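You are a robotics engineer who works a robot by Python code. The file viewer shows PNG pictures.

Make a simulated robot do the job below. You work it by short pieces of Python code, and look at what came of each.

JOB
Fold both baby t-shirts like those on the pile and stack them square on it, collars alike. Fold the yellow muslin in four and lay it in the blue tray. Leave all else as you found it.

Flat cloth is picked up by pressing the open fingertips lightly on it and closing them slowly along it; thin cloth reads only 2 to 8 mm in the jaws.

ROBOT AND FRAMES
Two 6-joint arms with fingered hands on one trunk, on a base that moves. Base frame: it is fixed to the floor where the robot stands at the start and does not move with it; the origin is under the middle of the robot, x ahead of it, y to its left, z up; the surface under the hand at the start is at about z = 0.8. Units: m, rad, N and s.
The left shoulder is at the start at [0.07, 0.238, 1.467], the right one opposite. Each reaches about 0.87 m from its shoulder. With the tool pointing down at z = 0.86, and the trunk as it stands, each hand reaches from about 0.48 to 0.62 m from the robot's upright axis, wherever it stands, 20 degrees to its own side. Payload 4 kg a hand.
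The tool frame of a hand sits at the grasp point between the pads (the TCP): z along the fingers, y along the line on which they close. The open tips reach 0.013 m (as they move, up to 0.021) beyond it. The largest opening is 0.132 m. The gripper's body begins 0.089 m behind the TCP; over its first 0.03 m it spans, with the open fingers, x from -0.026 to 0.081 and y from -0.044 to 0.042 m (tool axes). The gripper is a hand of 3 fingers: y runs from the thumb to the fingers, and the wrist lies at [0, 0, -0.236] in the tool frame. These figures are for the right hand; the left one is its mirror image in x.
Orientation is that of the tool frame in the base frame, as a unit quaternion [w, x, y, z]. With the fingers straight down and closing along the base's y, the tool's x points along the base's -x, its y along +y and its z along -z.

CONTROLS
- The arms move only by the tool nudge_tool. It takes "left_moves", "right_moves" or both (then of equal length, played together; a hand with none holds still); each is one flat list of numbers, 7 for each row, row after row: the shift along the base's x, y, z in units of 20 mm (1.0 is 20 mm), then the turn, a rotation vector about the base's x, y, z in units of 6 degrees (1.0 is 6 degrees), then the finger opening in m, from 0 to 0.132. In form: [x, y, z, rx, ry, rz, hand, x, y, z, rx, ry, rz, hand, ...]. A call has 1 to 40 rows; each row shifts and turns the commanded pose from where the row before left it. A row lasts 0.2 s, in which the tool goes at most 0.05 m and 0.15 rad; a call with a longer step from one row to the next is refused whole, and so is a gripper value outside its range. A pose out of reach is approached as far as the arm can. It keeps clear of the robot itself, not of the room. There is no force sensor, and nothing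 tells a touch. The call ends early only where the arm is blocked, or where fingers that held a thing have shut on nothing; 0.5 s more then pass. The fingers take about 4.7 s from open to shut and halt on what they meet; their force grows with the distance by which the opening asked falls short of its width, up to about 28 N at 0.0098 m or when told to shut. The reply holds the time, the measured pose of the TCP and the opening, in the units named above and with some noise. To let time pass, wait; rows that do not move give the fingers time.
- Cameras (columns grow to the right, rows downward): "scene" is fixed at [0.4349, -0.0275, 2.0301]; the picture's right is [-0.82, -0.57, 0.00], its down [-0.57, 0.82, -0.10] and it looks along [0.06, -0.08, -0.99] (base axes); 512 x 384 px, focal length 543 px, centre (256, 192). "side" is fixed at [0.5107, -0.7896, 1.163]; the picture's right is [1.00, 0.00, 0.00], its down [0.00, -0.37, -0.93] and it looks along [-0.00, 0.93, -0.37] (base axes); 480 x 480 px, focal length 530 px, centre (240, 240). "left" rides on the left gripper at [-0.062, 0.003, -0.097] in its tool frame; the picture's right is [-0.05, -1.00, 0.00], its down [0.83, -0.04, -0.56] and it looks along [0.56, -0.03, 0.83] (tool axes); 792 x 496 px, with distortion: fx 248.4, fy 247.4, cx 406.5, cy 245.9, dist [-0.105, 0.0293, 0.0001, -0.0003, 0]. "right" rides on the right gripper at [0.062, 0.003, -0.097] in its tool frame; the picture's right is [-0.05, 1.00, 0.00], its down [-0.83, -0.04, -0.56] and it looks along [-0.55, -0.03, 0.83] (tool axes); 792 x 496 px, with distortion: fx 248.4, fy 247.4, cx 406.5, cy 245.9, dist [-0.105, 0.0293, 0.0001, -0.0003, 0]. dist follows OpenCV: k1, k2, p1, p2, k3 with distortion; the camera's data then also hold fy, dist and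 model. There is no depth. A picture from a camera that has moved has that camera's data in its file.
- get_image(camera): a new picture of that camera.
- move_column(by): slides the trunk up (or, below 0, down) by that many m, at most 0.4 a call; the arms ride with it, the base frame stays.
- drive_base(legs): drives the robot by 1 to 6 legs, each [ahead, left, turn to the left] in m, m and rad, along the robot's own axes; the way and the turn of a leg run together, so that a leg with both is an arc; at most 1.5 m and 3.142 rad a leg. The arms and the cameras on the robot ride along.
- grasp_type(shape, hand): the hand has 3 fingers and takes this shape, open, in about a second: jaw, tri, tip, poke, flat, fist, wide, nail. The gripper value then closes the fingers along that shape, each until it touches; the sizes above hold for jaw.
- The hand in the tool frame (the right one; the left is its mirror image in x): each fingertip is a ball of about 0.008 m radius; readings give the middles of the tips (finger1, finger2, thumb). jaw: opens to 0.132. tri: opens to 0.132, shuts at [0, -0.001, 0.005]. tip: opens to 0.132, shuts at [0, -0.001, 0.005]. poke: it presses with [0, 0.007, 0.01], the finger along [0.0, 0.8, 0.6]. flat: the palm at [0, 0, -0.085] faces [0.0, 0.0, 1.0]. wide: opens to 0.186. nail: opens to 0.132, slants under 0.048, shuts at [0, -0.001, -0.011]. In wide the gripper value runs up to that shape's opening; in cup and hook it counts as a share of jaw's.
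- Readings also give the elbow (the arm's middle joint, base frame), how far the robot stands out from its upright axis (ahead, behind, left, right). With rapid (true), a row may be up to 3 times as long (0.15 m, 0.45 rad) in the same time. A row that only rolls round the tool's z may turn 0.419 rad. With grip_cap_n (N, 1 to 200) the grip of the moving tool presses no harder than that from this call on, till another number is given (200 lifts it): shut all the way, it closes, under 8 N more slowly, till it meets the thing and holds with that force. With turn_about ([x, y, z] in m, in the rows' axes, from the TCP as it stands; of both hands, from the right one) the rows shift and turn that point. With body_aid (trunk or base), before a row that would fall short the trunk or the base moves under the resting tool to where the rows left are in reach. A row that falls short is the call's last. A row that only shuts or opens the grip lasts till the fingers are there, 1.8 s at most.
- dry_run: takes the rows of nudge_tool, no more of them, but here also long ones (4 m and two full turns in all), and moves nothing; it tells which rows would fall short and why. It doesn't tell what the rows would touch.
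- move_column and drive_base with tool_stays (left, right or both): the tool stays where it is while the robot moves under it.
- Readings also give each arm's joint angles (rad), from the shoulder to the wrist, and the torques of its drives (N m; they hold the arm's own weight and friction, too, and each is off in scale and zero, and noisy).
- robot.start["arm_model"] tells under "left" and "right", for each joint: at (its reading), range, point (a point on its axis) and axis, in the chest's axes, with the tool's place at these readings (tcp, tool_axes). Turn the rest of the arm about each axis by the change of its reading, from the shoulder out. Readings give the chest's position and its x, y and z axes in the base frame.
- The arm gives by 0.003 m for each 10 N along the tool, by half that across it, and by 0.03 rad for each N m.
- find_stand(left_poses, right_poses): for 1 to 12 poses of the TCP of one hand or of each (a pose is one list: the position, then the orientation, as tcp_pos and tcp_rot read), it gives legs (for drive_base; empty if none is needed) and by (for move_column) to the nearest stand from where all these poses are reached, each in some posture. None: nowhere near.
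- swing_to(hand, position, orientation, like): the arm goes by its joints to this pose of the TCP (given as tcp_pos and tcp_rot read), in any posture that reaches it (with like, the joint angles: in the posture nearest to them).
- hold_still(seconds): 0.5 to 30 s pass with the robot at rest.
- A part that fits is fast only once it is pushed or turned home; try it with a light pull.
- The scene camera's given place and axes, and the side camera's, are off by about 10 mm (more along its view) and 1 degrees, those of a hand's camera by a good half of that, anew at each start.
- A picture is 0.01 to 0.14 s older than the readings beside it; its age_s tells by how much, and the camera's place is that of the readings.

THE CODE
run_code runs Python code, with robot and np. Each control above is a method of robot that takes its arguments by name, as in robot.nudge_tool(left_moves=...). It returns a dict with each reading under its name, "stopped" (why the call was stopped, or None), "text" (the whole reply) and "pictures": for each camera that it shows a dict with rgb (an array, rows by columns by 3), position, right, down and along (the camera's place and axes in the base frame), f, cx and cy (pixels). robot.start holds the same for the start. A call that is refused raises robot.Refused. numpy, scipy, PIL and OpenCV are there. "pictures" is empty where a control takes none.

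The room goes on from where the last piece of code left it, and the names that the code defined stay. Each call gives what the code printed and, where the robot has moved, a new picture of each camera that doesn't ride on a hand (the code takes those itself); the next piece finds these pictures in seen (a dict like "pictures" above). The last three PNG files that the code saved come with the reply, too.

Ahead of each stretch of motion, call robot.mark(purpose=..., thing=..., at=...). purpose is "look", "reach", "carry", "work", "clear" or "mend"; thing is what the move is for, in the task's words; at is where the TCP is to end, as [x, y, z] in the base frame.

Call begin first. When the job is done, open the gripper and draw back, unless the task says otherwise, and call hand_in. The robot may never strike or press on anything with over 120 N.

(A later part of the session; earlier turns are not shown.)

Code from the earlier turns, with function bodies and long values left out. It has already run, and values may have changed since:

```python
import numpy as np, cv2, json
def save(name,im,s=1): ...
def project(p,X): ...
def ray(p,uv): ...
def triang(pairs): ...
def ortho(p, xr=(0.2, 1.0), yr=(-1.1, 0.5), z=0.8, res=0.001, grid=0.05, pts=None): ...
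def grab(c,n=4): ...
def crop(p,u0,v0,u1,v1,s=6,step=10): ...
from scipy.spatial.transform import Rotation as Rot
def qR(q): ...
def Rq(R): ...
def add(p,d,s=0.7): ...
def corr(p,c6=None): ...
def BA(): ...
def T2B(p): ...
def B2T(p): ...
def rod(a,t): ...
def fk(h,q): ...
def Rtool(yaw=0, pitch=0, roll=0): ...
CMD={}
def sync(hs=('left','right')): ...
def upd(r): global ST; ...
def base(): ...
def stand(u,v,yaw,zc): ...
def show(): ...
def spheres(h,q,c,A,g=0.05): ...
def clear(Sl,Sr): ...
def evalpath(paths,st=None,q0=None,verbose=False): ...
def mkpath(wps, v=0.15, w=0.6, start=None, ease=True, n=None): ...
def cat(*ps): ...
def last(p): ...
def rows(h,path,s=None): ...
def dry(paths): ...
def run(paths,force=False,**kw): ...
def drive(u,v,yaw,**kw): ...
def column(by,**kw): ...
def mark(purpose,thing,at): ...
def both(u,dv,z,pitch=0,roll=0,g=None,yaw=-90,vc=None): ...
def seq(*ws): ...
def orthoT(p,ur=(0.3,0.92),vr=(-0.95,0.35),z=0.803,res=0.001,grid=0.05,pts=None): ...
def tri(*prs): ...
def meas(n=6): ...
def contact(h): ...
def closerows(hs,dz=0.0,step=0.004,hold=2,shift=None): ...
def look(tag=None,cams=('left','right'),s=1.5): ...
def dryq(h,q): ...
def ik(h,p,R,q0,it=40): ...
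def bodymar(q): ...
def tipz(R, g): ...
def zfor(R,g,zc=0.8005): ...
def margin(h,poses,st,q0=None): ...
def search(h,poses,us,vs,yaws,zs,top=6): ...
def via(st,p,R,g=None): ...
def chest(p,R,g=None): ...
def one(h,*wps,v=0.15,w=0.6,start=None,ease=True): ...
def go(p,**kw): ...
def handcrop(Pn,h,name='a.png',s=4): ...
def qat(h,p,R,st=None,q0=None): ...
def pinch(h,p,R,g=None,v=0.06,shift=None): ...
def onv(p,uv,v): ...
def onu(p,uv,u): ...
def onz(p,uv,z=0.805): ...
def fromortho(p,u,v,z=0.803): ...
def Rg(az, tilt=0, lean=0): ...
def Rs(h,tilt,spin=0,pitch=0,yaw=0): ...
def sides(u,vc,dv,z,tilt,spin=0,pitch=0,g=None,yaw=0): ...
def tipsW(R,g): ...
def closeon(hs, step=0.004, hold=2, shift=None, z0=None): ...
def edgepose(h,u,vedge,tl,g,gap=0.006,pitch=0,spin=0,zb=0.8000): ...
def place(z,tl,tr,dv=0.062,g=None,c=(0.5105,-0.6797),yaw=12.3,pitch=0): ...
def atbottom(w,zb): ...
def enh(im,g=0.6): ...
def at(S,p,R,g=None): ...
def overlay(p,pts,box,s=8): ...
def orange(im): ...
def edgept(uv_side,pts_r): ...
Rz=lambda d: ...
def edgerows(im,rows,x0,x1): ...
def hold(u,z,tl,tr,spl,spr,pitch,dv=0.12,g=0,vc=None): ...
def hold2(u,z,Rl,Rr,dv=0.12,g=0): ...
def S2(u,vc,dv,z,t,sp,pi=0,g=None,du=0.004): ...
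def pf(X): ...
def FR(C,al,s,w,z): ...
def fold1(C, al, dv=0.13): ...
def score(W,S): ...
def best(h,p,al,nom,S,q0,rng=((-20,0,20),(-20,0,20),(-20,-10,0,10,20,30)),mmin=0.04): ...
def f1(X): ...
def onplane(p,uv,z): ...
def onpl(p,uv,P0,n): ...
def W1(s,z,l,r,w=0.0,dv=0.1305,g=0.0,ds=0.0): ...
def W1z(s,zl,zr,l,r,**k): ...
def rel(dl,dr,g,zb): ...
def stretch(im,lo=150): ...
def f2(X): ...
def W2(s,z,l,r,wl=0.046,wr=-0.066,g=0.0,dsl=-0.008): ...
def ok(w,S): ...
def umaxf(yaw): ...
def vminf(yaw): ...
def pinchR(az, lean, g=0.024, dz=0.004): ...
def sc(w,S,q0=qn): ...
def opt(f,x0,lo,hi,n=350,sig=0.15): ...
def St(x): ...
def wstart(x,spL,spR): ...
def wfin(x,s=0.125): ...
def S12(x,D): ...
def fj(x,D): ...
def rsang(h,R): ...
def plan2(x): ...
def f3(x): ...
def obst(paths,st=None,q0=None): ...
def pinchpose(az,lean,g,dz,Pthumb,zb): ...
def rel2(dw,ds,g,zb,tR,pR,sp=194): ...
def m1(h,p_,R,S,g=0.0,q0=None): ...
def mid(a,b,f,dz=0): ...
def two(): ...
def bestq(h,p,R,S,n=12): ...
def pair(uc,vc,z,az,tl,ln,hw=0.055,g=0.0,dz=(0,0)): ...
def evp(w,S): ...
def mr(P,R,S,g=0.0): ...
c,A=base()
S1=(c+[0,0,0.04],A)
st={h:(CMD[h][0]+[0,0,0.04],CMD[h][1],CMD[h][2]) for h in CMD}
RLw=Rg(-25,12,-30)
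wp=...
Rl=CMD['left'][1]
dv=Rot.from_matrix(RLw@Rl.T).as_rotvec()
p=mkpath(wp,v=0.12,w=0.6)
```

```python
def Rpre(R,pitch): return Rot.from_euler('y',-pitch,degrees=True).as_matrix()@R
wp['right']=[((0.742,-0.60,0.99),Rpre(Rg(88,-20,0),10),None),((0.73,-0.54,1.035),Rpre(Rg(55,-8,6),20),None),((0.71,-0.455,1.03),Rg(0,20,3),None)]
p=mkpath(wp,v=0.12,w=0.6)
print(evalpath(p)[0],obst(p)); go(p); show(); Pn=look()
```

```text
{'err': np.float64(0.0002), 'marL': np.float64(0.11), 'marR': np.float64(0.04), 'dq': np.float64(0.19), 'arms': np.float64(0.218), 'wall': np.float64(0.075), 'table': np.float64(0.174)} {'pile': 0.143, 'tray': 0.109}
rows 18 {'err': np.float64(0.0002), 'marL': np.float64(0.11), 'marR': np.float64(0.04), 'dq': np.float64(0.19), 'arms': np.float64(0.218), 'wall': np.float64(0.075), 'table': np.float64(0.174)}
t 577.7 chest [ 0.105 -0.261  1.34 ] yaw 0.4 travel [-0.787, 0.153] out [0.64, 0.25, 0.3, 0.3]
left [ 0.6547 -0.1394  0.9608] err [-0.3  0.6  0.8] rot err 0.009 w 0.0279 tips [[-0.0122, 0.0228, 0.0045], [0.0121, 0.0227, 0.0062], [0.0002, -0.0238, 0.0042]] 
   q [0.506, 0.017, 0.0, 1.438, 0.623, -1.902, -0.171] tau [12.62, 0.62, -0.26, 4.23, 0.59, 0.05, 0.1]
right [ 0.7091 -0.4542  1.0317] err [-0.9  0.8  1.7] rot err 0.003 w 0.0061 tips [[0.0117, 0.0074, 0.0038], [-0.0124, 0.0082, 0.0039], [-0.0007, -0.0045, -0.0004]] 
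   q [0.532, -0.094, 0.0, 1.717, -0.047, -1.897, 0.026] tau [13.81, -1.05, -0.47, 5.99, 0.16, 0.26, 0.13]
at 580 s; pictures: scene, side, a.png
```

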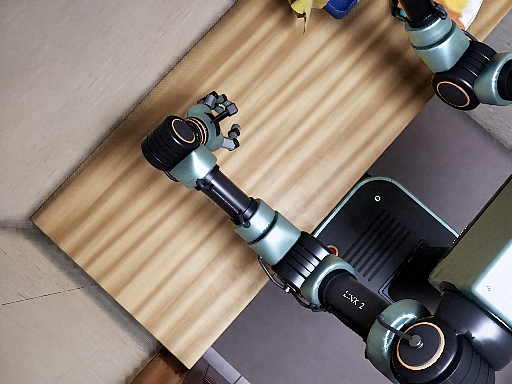

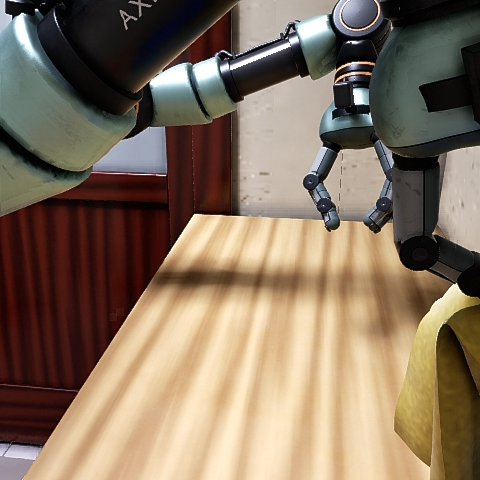

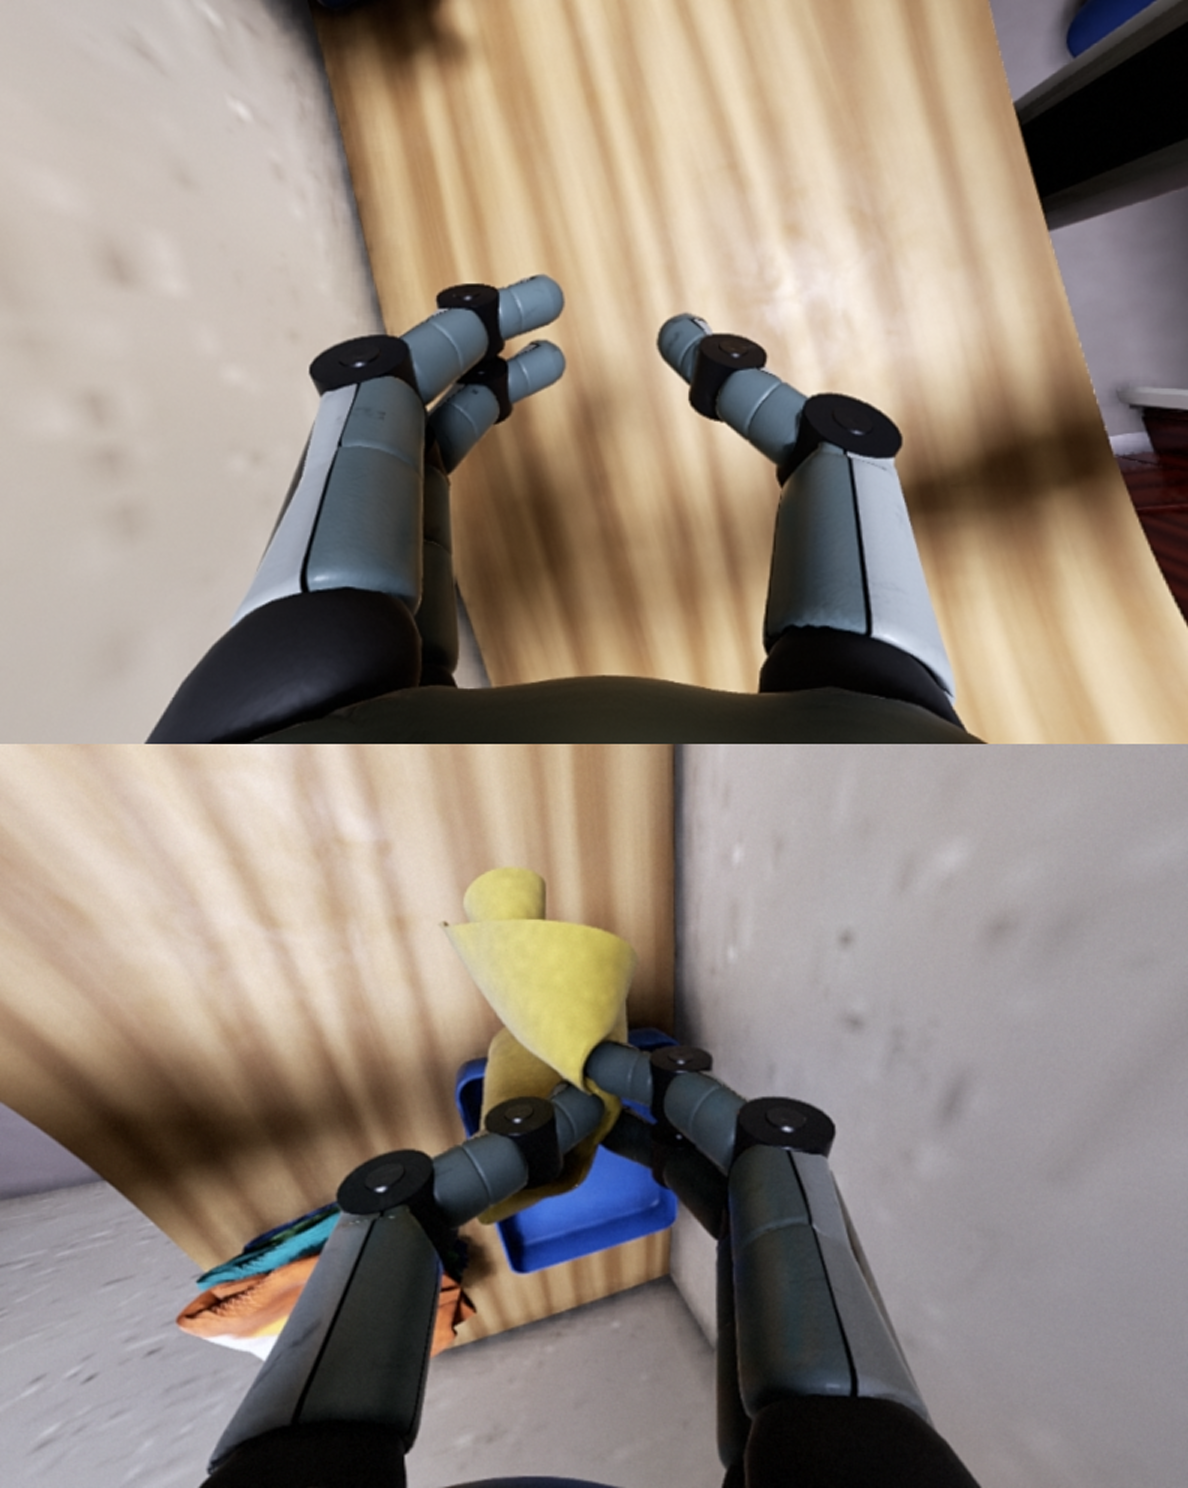

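```python
drive(-0.09,-0.17,0); show()
ps=grab('side',3); save('a.png',crop(ps,120,150,400,480,3,20),1)
```

```text
t 582.0 chest [-0.09  -0.166  1.34 ] yaw -0.2 travel [-0.786, 0.154] out [0.64, 0.26, 0.3, 0.3]
left [ 0.4615 -0.0512  0.961 ] err [0. 0. 0.] rot err 0.000 w 0.0279 tips [[-0.0122, 0.0228, 0.0045], [0.0121, 0.0227, 0.0062], [0.0002, -0.0238, 0.0042]] 
   q [0.506, 0.014, 0.0, 1.44, 0.611, -1.904, -0.173] tau [13.59, 0.18, 0.07, 4.14, 0.55, 0.06, 0.01]
right [ 0.5119 -0.3664  1.0319] err [0. 0. 0.] rot err 0.000 w 0.0061 tips [[0.0117, 0.0074, 0.0038], [-0.0124, 0.0082, 0.0039], [-0.0007, -0.0045, -0.0004]] 
   q [0.532, -0.094, 0.0, 1.716, -0.047, -1.895, 0.024] tau [14.46, -1.05, -0.3, 5.64, 0.14, 0.42, 0.08]
at 584 s; pictures: scene, side, a.png
```

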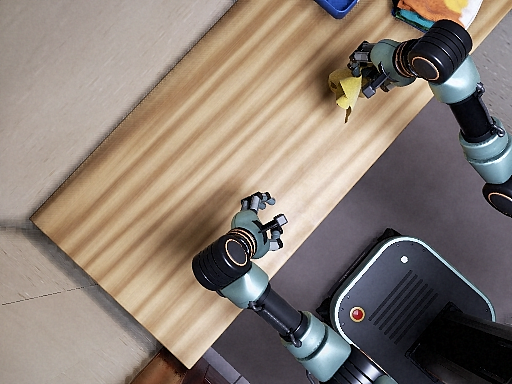

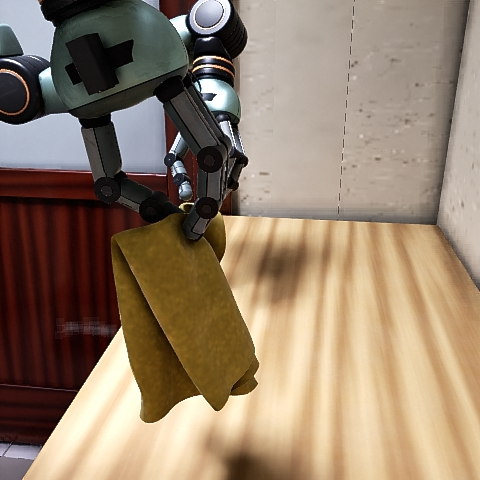

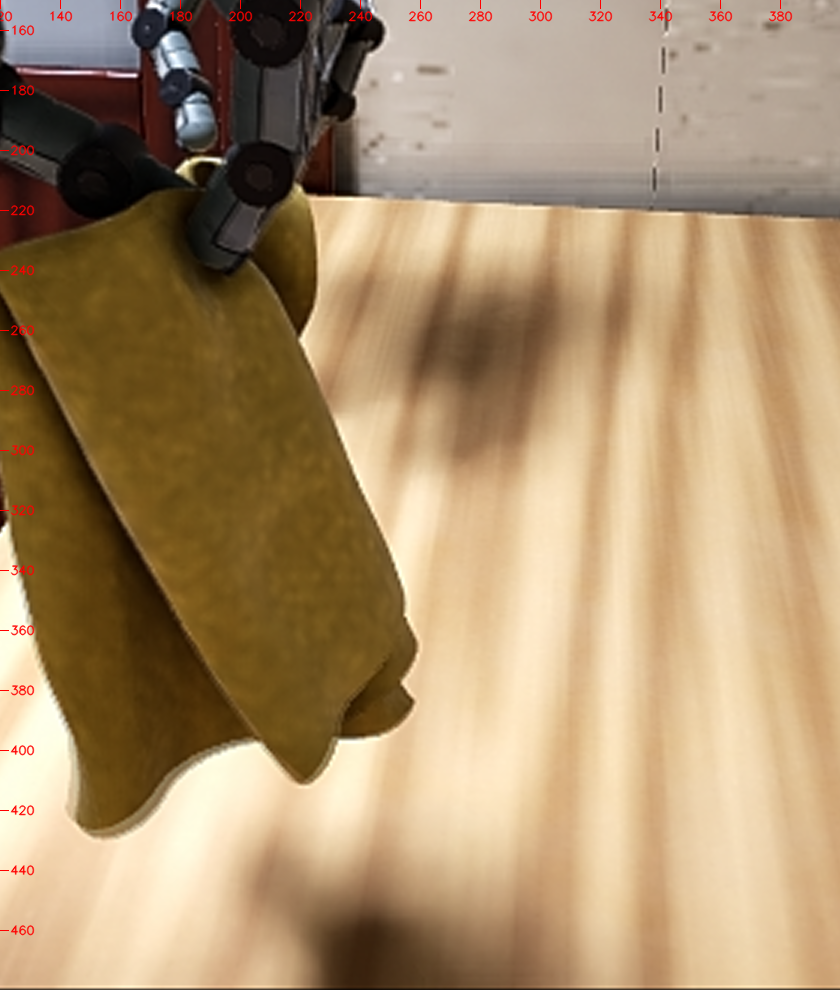

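```python
p=one('right',((0.478,-0.365,0.975),Rg(0,7,0),None),((0.482,-0.365,0.952),Rg(0,0,0),None),((0.51,-0.365,0.928),Rg(0,-5,0),None),((0.54,-0.365,0.905),Rg(0,-5,0),None),v=0.08)
print(evalpath(p)[0],obst(p)); go(p)
ps=grab('side',3); pr=grab('right',2); save('a.png',np.hstack([crop(enh(ps['rgb'],0.8),80,250,330,480,3.6,20)[:820],crop(pr,200,40,600,400,2.3,40)[:820]]),1)
```

```text
{'err': np.float64(0.0001), 'marL': np.float64(1.0), 'marR': np.float64(0.04), 'dq': np.float64(0.16), 'arms': np.float64(0.207), 'wall': np.float64(0.183), 'table': np.float64(0.159)} {'pile': 0.2, 'tray': 0.162}
rows 12 {'err': np.float64(0.0001), 'marL': np.float64(1.0), 'marR': np.float64(0.04), 'dq': np.float64(0.16), 'arms': np.float64(0.207), 'wall': np.float64(0.183), 'table': np.float64(0.159)}
at 588 s; pictures: scene, side, a.png
```

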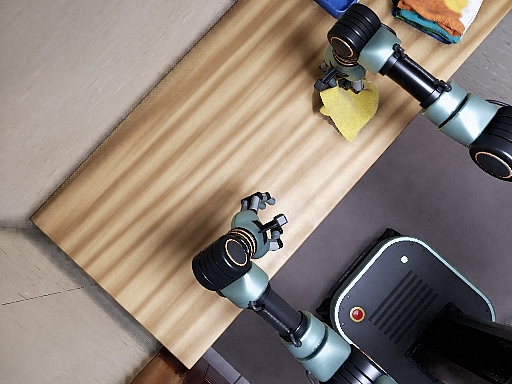

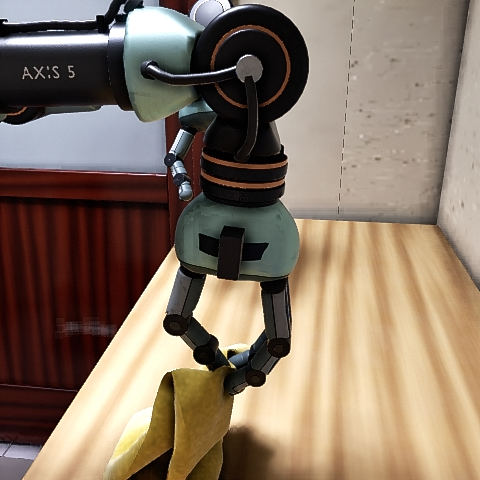

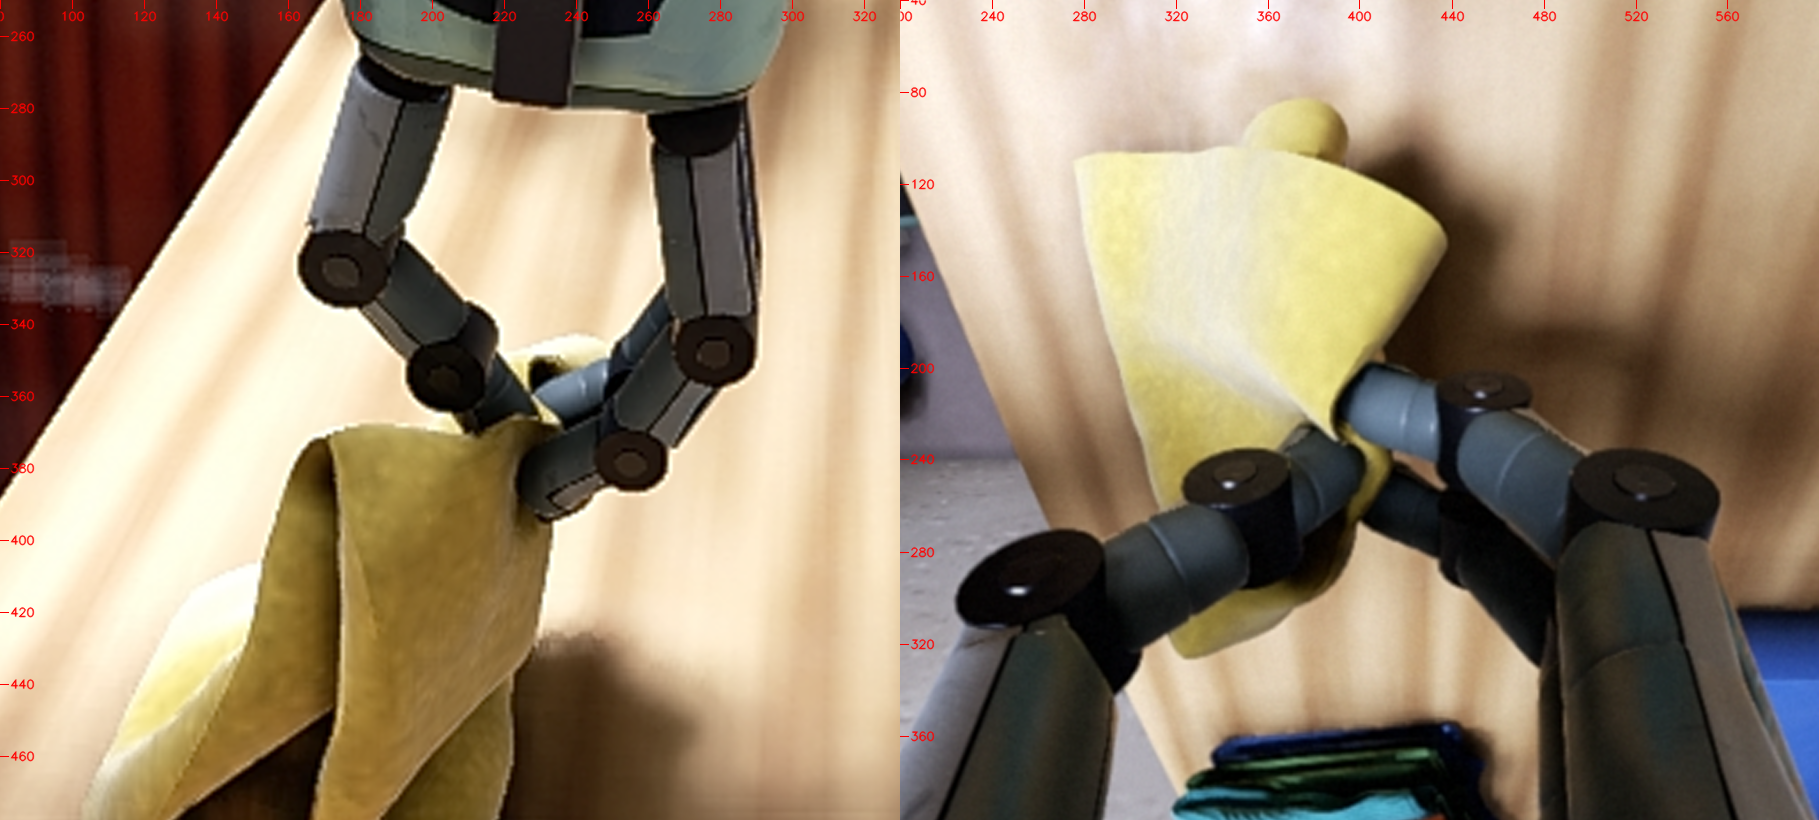

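```python
p=one('right',((0.53,-0.365,0.86),Rg(0,-4,0),None),((0.515,-0.365,0.83),Rg(0,-5,0),None),v=0.08)
print(evalpath(p)[0],dry(p)[:30])
pt=grab('scene',4); save('a.png',orthoT(pt,(0.35,0.7),(-0.55,-0.2),0.81,0.0004),1)
```

```text
{'err': np.float64(0.0), 'marL': np.float64(1.0), 'marR': np.float64(0.23), 'dq': np.float64(0.04), 'arms': np.float64(0.203), 'wall': np.float64(0.183), 'table': np.float64(0.084)} every row is in reach
right fi
at 588 s; pictures: scene, side, a.png
```

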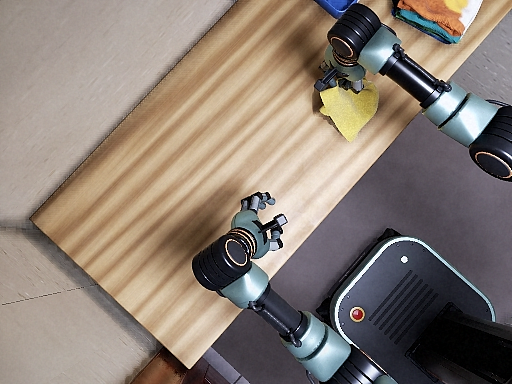

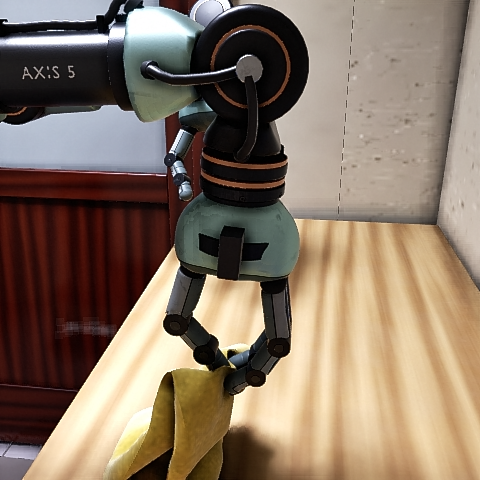

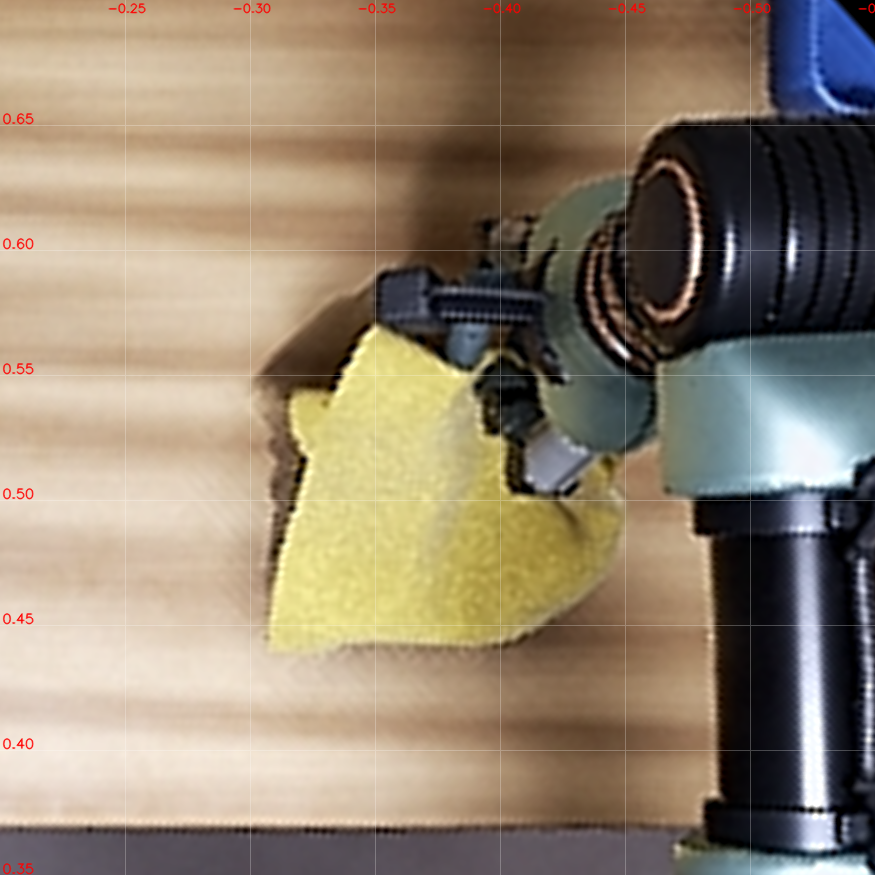

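```python
mark('mend','yellow muslin',(0.70,-0.365,0.83))
drive(0.06,-0.168,0); show()
pt=grab('scene',4); ps=grab('side',3)
save('a.png',np.hstack([orthoT(pt,(0.45,0.8),(-0.55,-0.2),0.81,0.0004)[:870],crop(enh(ps['rgb'],0.8),200,280,460,480,4.4,20)[:870]]),1)
```

```text
t 590.5 chest [ 0.064 -0.167  1.34 ] yaw 0.1 travel [-0.786, 0.154] out [0.7, 0.26, 0.3, 0.3]
left [ 0.6141 -0.0495  0.9606] err [0. 0. 0.] rot err 0.000 w 0.0279 tips [[-0.0122, 0.0228, 0.0045], [0.0121, 0.0227, 0.0062], [0.0002, -0.0238, 0.0042]] 
   q [0.506, 0.014, 0.0, 1.443, 0.613, -1.906, -0.171] tau [12.64, 0.12, -0.2, 4.42, 0.64, -0.01, 0.08]
right [ 0.6942 -0.3632  0.9041] err [0. 0. 0.] rot err 0.000 w 0.0061 tips [[0.0117, 0.0074, 0.0038], [-0.0124, 0.0082, 0.0039], [-0.0007, -0.0045, -0.0004]] 
   q [0.881, -0.072, 0.0, 0.728, -0.044, -1.693, 0.049] tau [17.21, -1.2, -0.38, 6.14, -0.05, -0.16, 0.06]
at 591 s; pictures: scene, side
```

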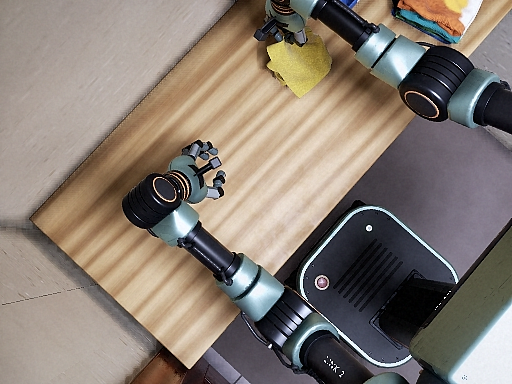

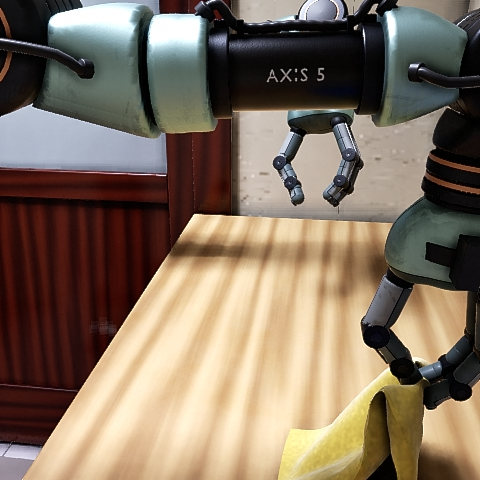

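```python
pr=grab('right',3)
save('b.png',np.hstack([orthoT(pt,(0.5,0.8),(-0.52,-0.22),0.81,0.00035)[:850],crop(enh(ps['rgb'],0.8),260,300,460,480,4.8,20)[:850]]),1)
save('a.png',pr['rgb'],1.5)
```

```text
at 591 s; pictures: b.png, a.png
```

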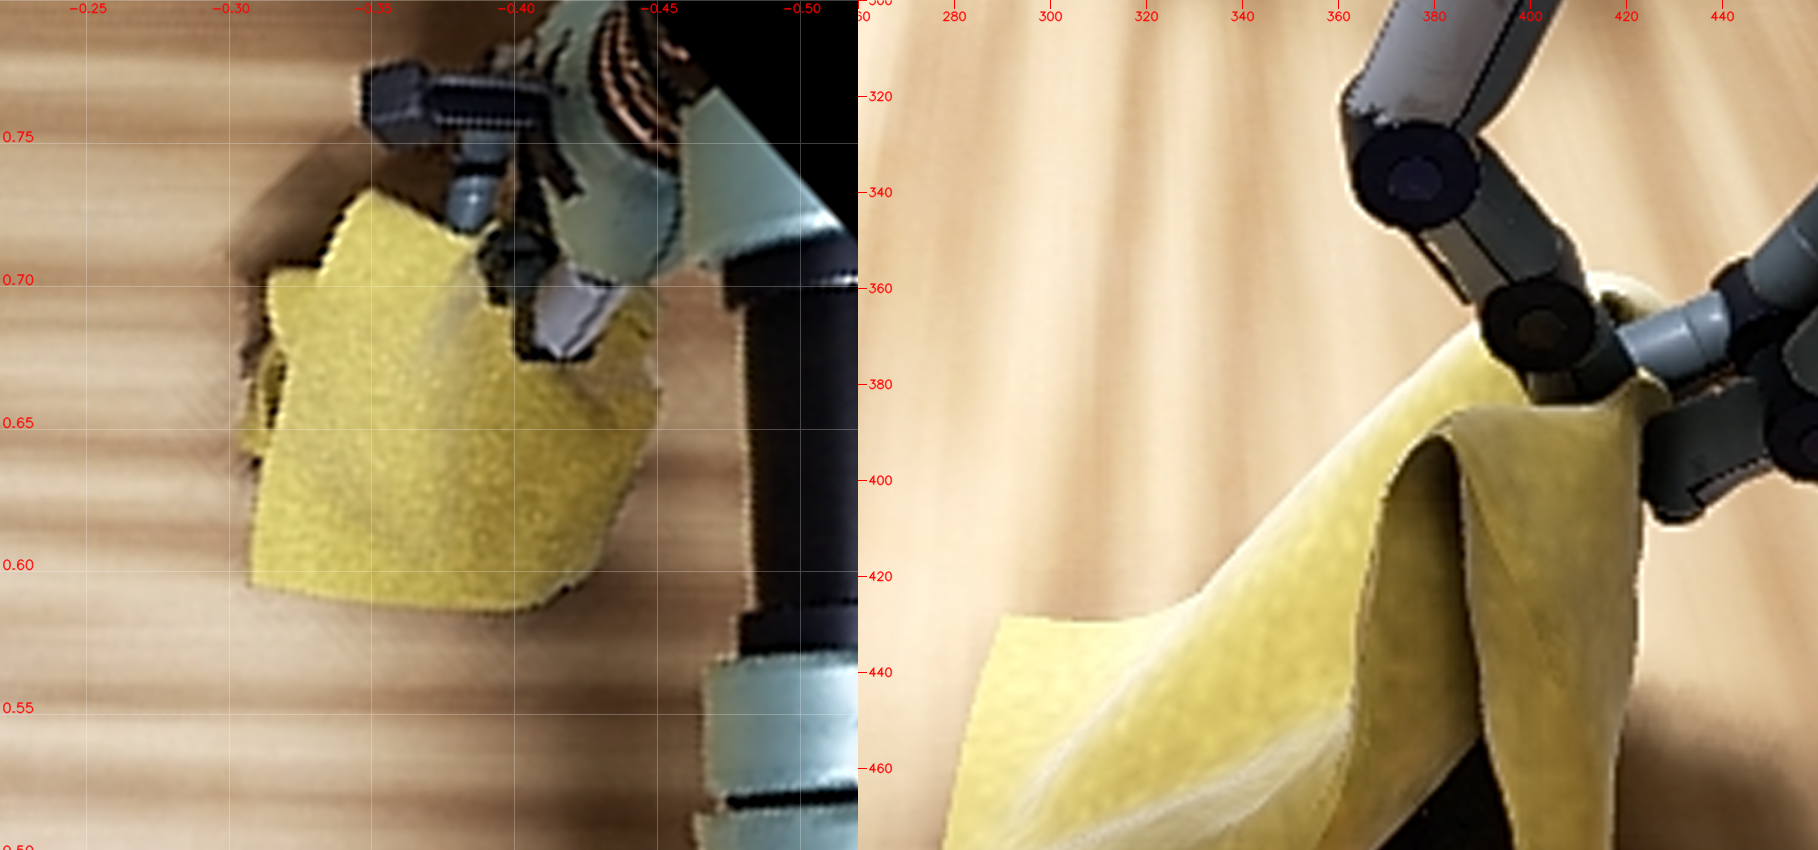

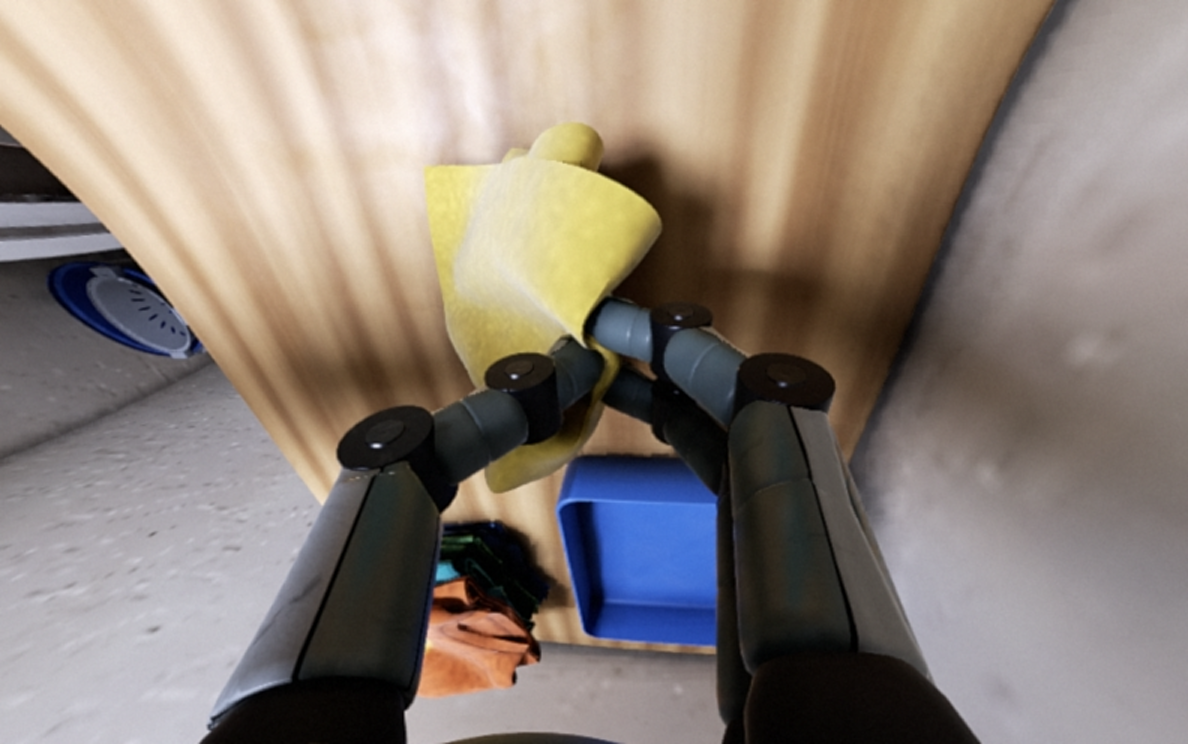

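```python
p=one('right',((0.712,-0.345,0.875),Rg(0,3,2),None),((0.718,-0.338,0.835),Rg(0,12,3),None),v=0.07)
print(evalpath(p)[0]); go(p)
pt=grab('scene',4); ps=grab('side',3); pr=grab('right',3)
save('a.png',np.hstack([orthoT(pt,(0.5,0.8),(-0.52,-0.22),0.81,0.00035)[:850],crop(enh(pr['rgb'],1.2),160,20,500,360,2.6,40)[:850]]),1)
```

```text
{'err': np.float64(0.0002), 'marL': np.float64(1.0), 'marR': np.float64(0.18), 'dq': np.float64(0.07), 'arms': np.float64(0.188), 'wall': np.float64(0.109), 'table': np.float64(0.087)}
rows 7 {'err': np.float64(0.0002), 'marL': np.float64(1.0), 'marR': np.float64(0.18), 'dq': np.float64(0.07), 'arms': np.float64(0.188), 'wall': np.float64(0.109), 'table': np.float64(0.087)}
at 593 s; pictures: scene, side, a.png
```

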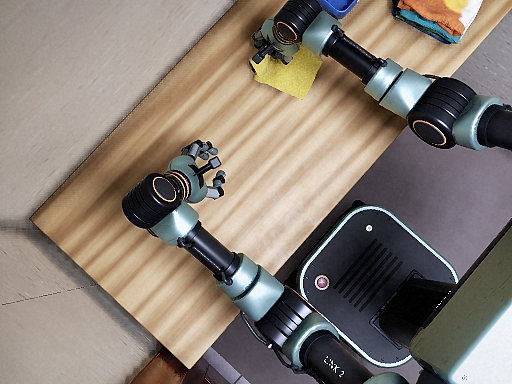

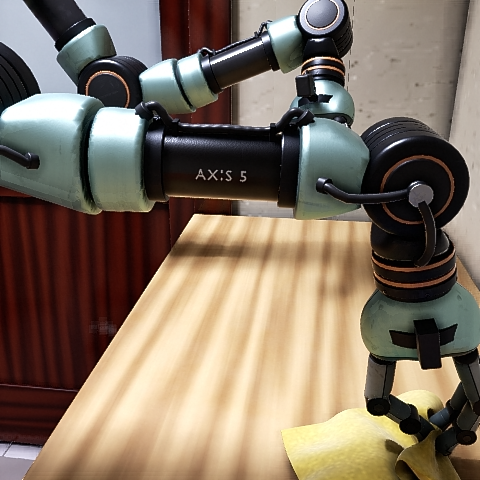

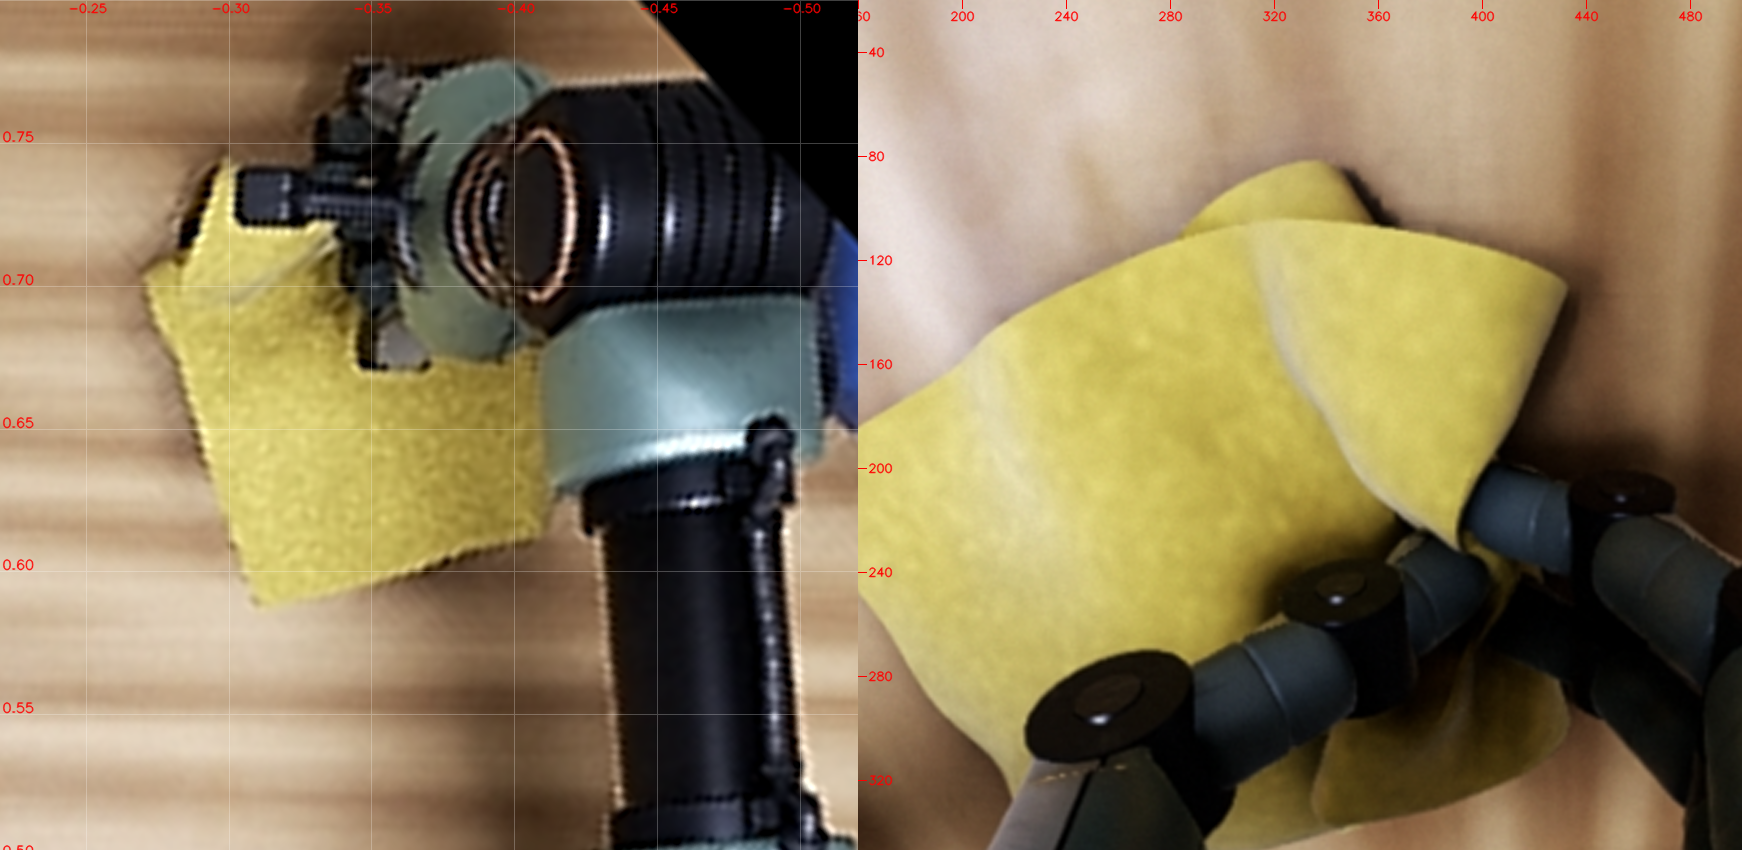

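```python
pl=grab('left',3)
save('a.png',np.vstack([pl['rgb'],pr['rgb']]),1.5)
save('b.png',crop(enh(ps['rgb'],1.0),260,380,480,480,6,20),1)
```

```text
at 593 s; pictures: a.png, b.png
```

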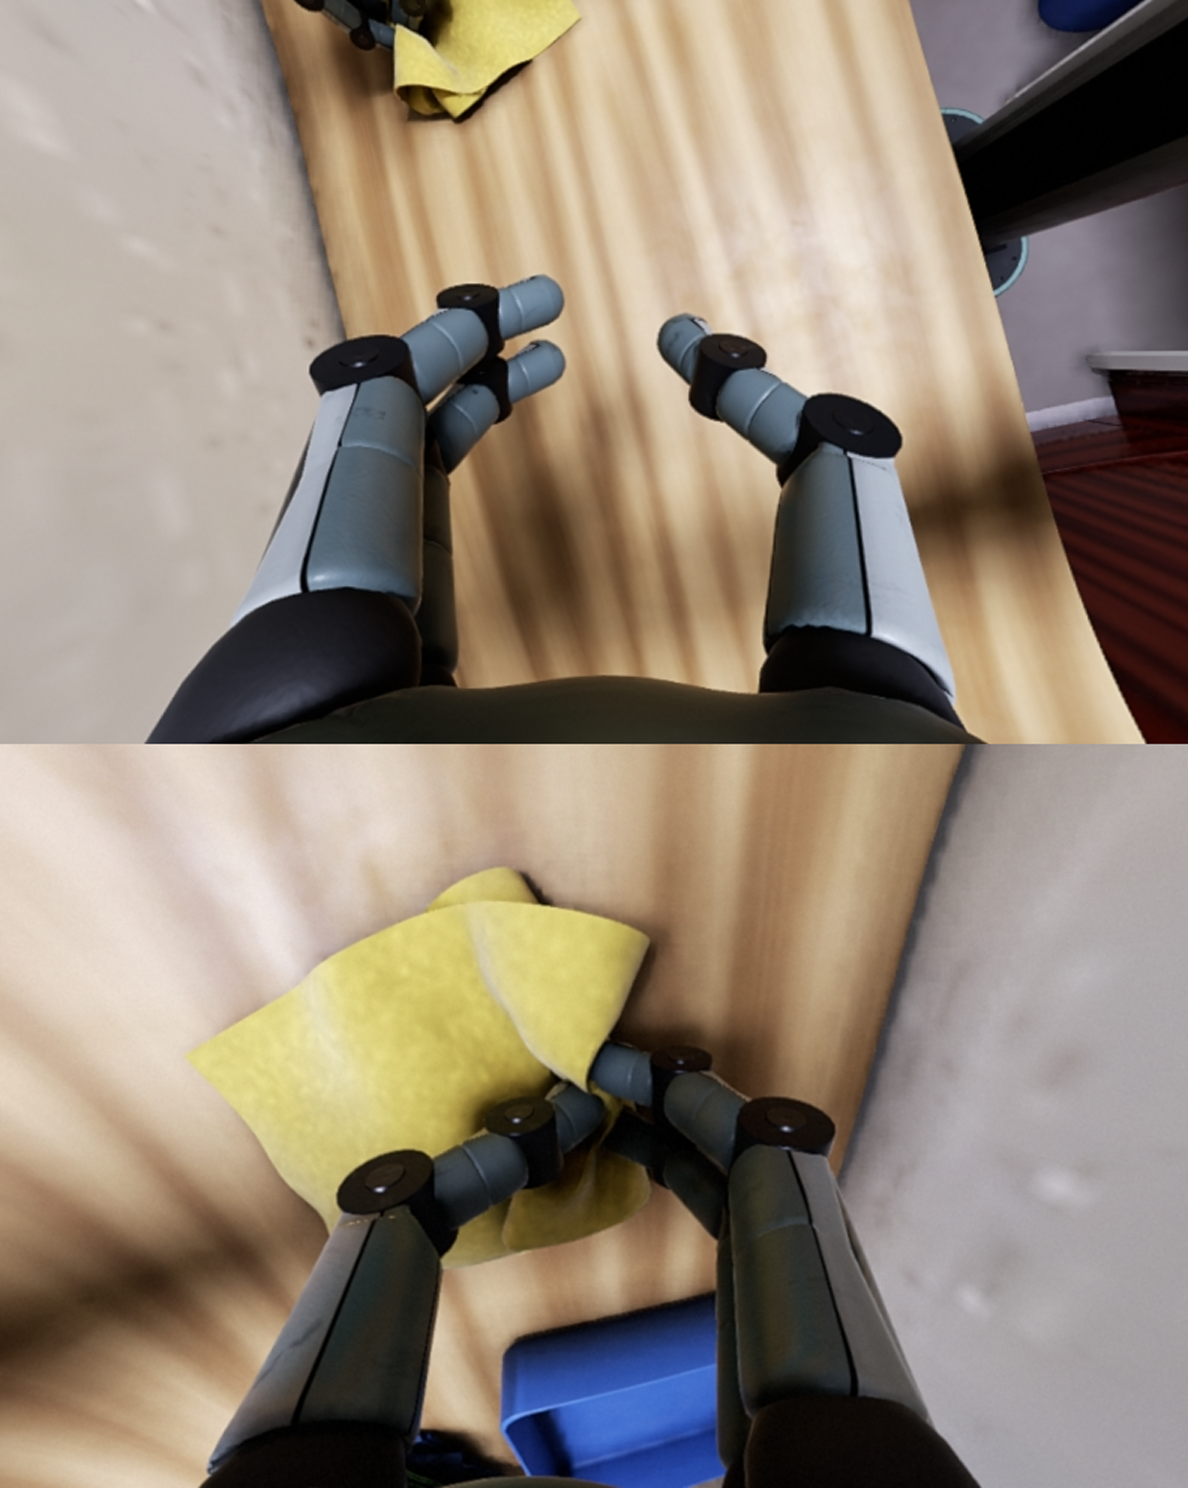

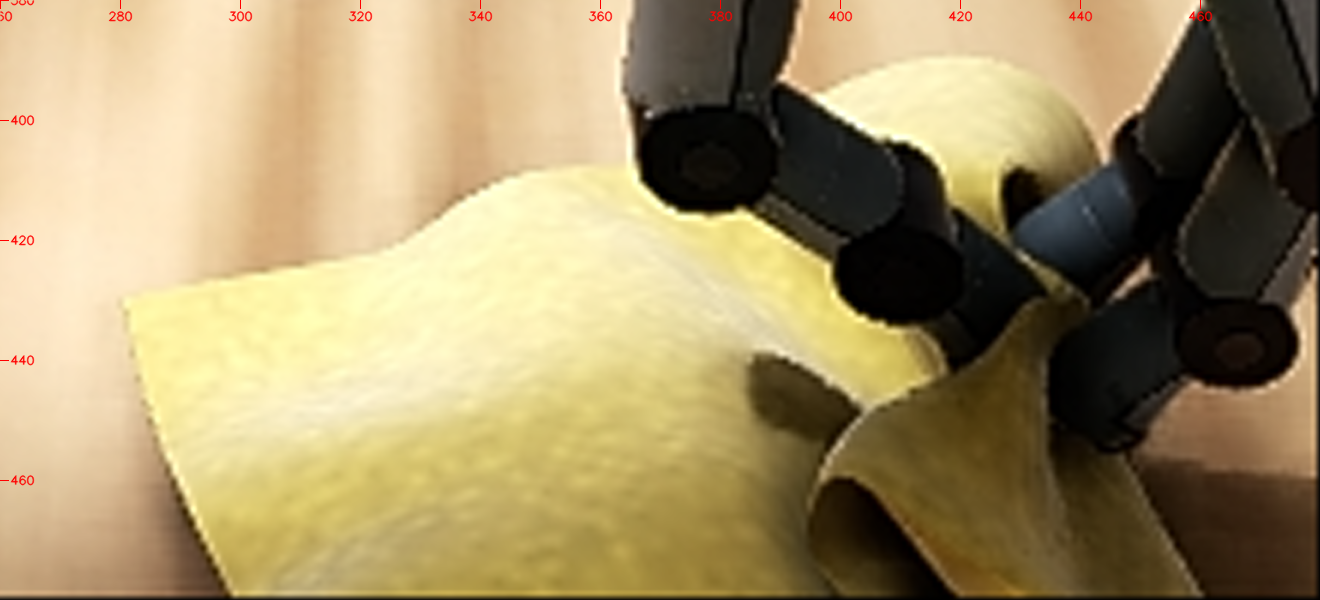

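```python
mark('clear','yellow muslin',(0.62,-0.44,0.93))
P0,R0_,_=CMD['right']
p=cat({'right':[(P0,R0_,0.012),(P0,R0_,0.022),(P0+[0,0,0.003],R0_,0.03)]})
p=cat(p,one('right',((0.712,-0.345,0.875),Rg(5,12,8),0.03),((0.62,-0.44,0.93),Rg(20,10,25),0.03),v=0.12,start=last(p)))
print(evalpath(p)[0],obst(p)); go(p); robot.hold_still(seconds=0.5)
pt=grab('scene',6); ps=grab('side',3); pr=grab('right',3); pl=grab('left',3)
save('a.png',np.hstack([orthoT(pt,(0.52,0.82),(-0.52,-0.22),0.81,0.00035)[:850],crop(enh(ps['rgb'],1.1),260,280,480,480,4.3,20)[:850]]),1)
save('b.png',np.vstack([pl['rgb'],pr['rgb']]),1.5)
```

```text
{'err': np.float64(0.0), 'marL': np.float64(1.0), 'marR': np.float64(0.18), 'dq': np.float64(0.12), 'arms': np.float64(0.188), 'wall': np.float64(0.121), 'table': np.float64(0.087)} {'pile': 0.123, 'tray': 0.089}
rows 12 {'err': np.float64(0.0), 'marL': np.float64(1.0), 'marR': np.float64(0.18), 'dq': np.float64(0.12), 'arms': np.float64(0.188), 'wall': np.float64(0.121), 'table': np.float64(0.087)}
at 597 s; pictures: scene, side, a.png, b.png
```

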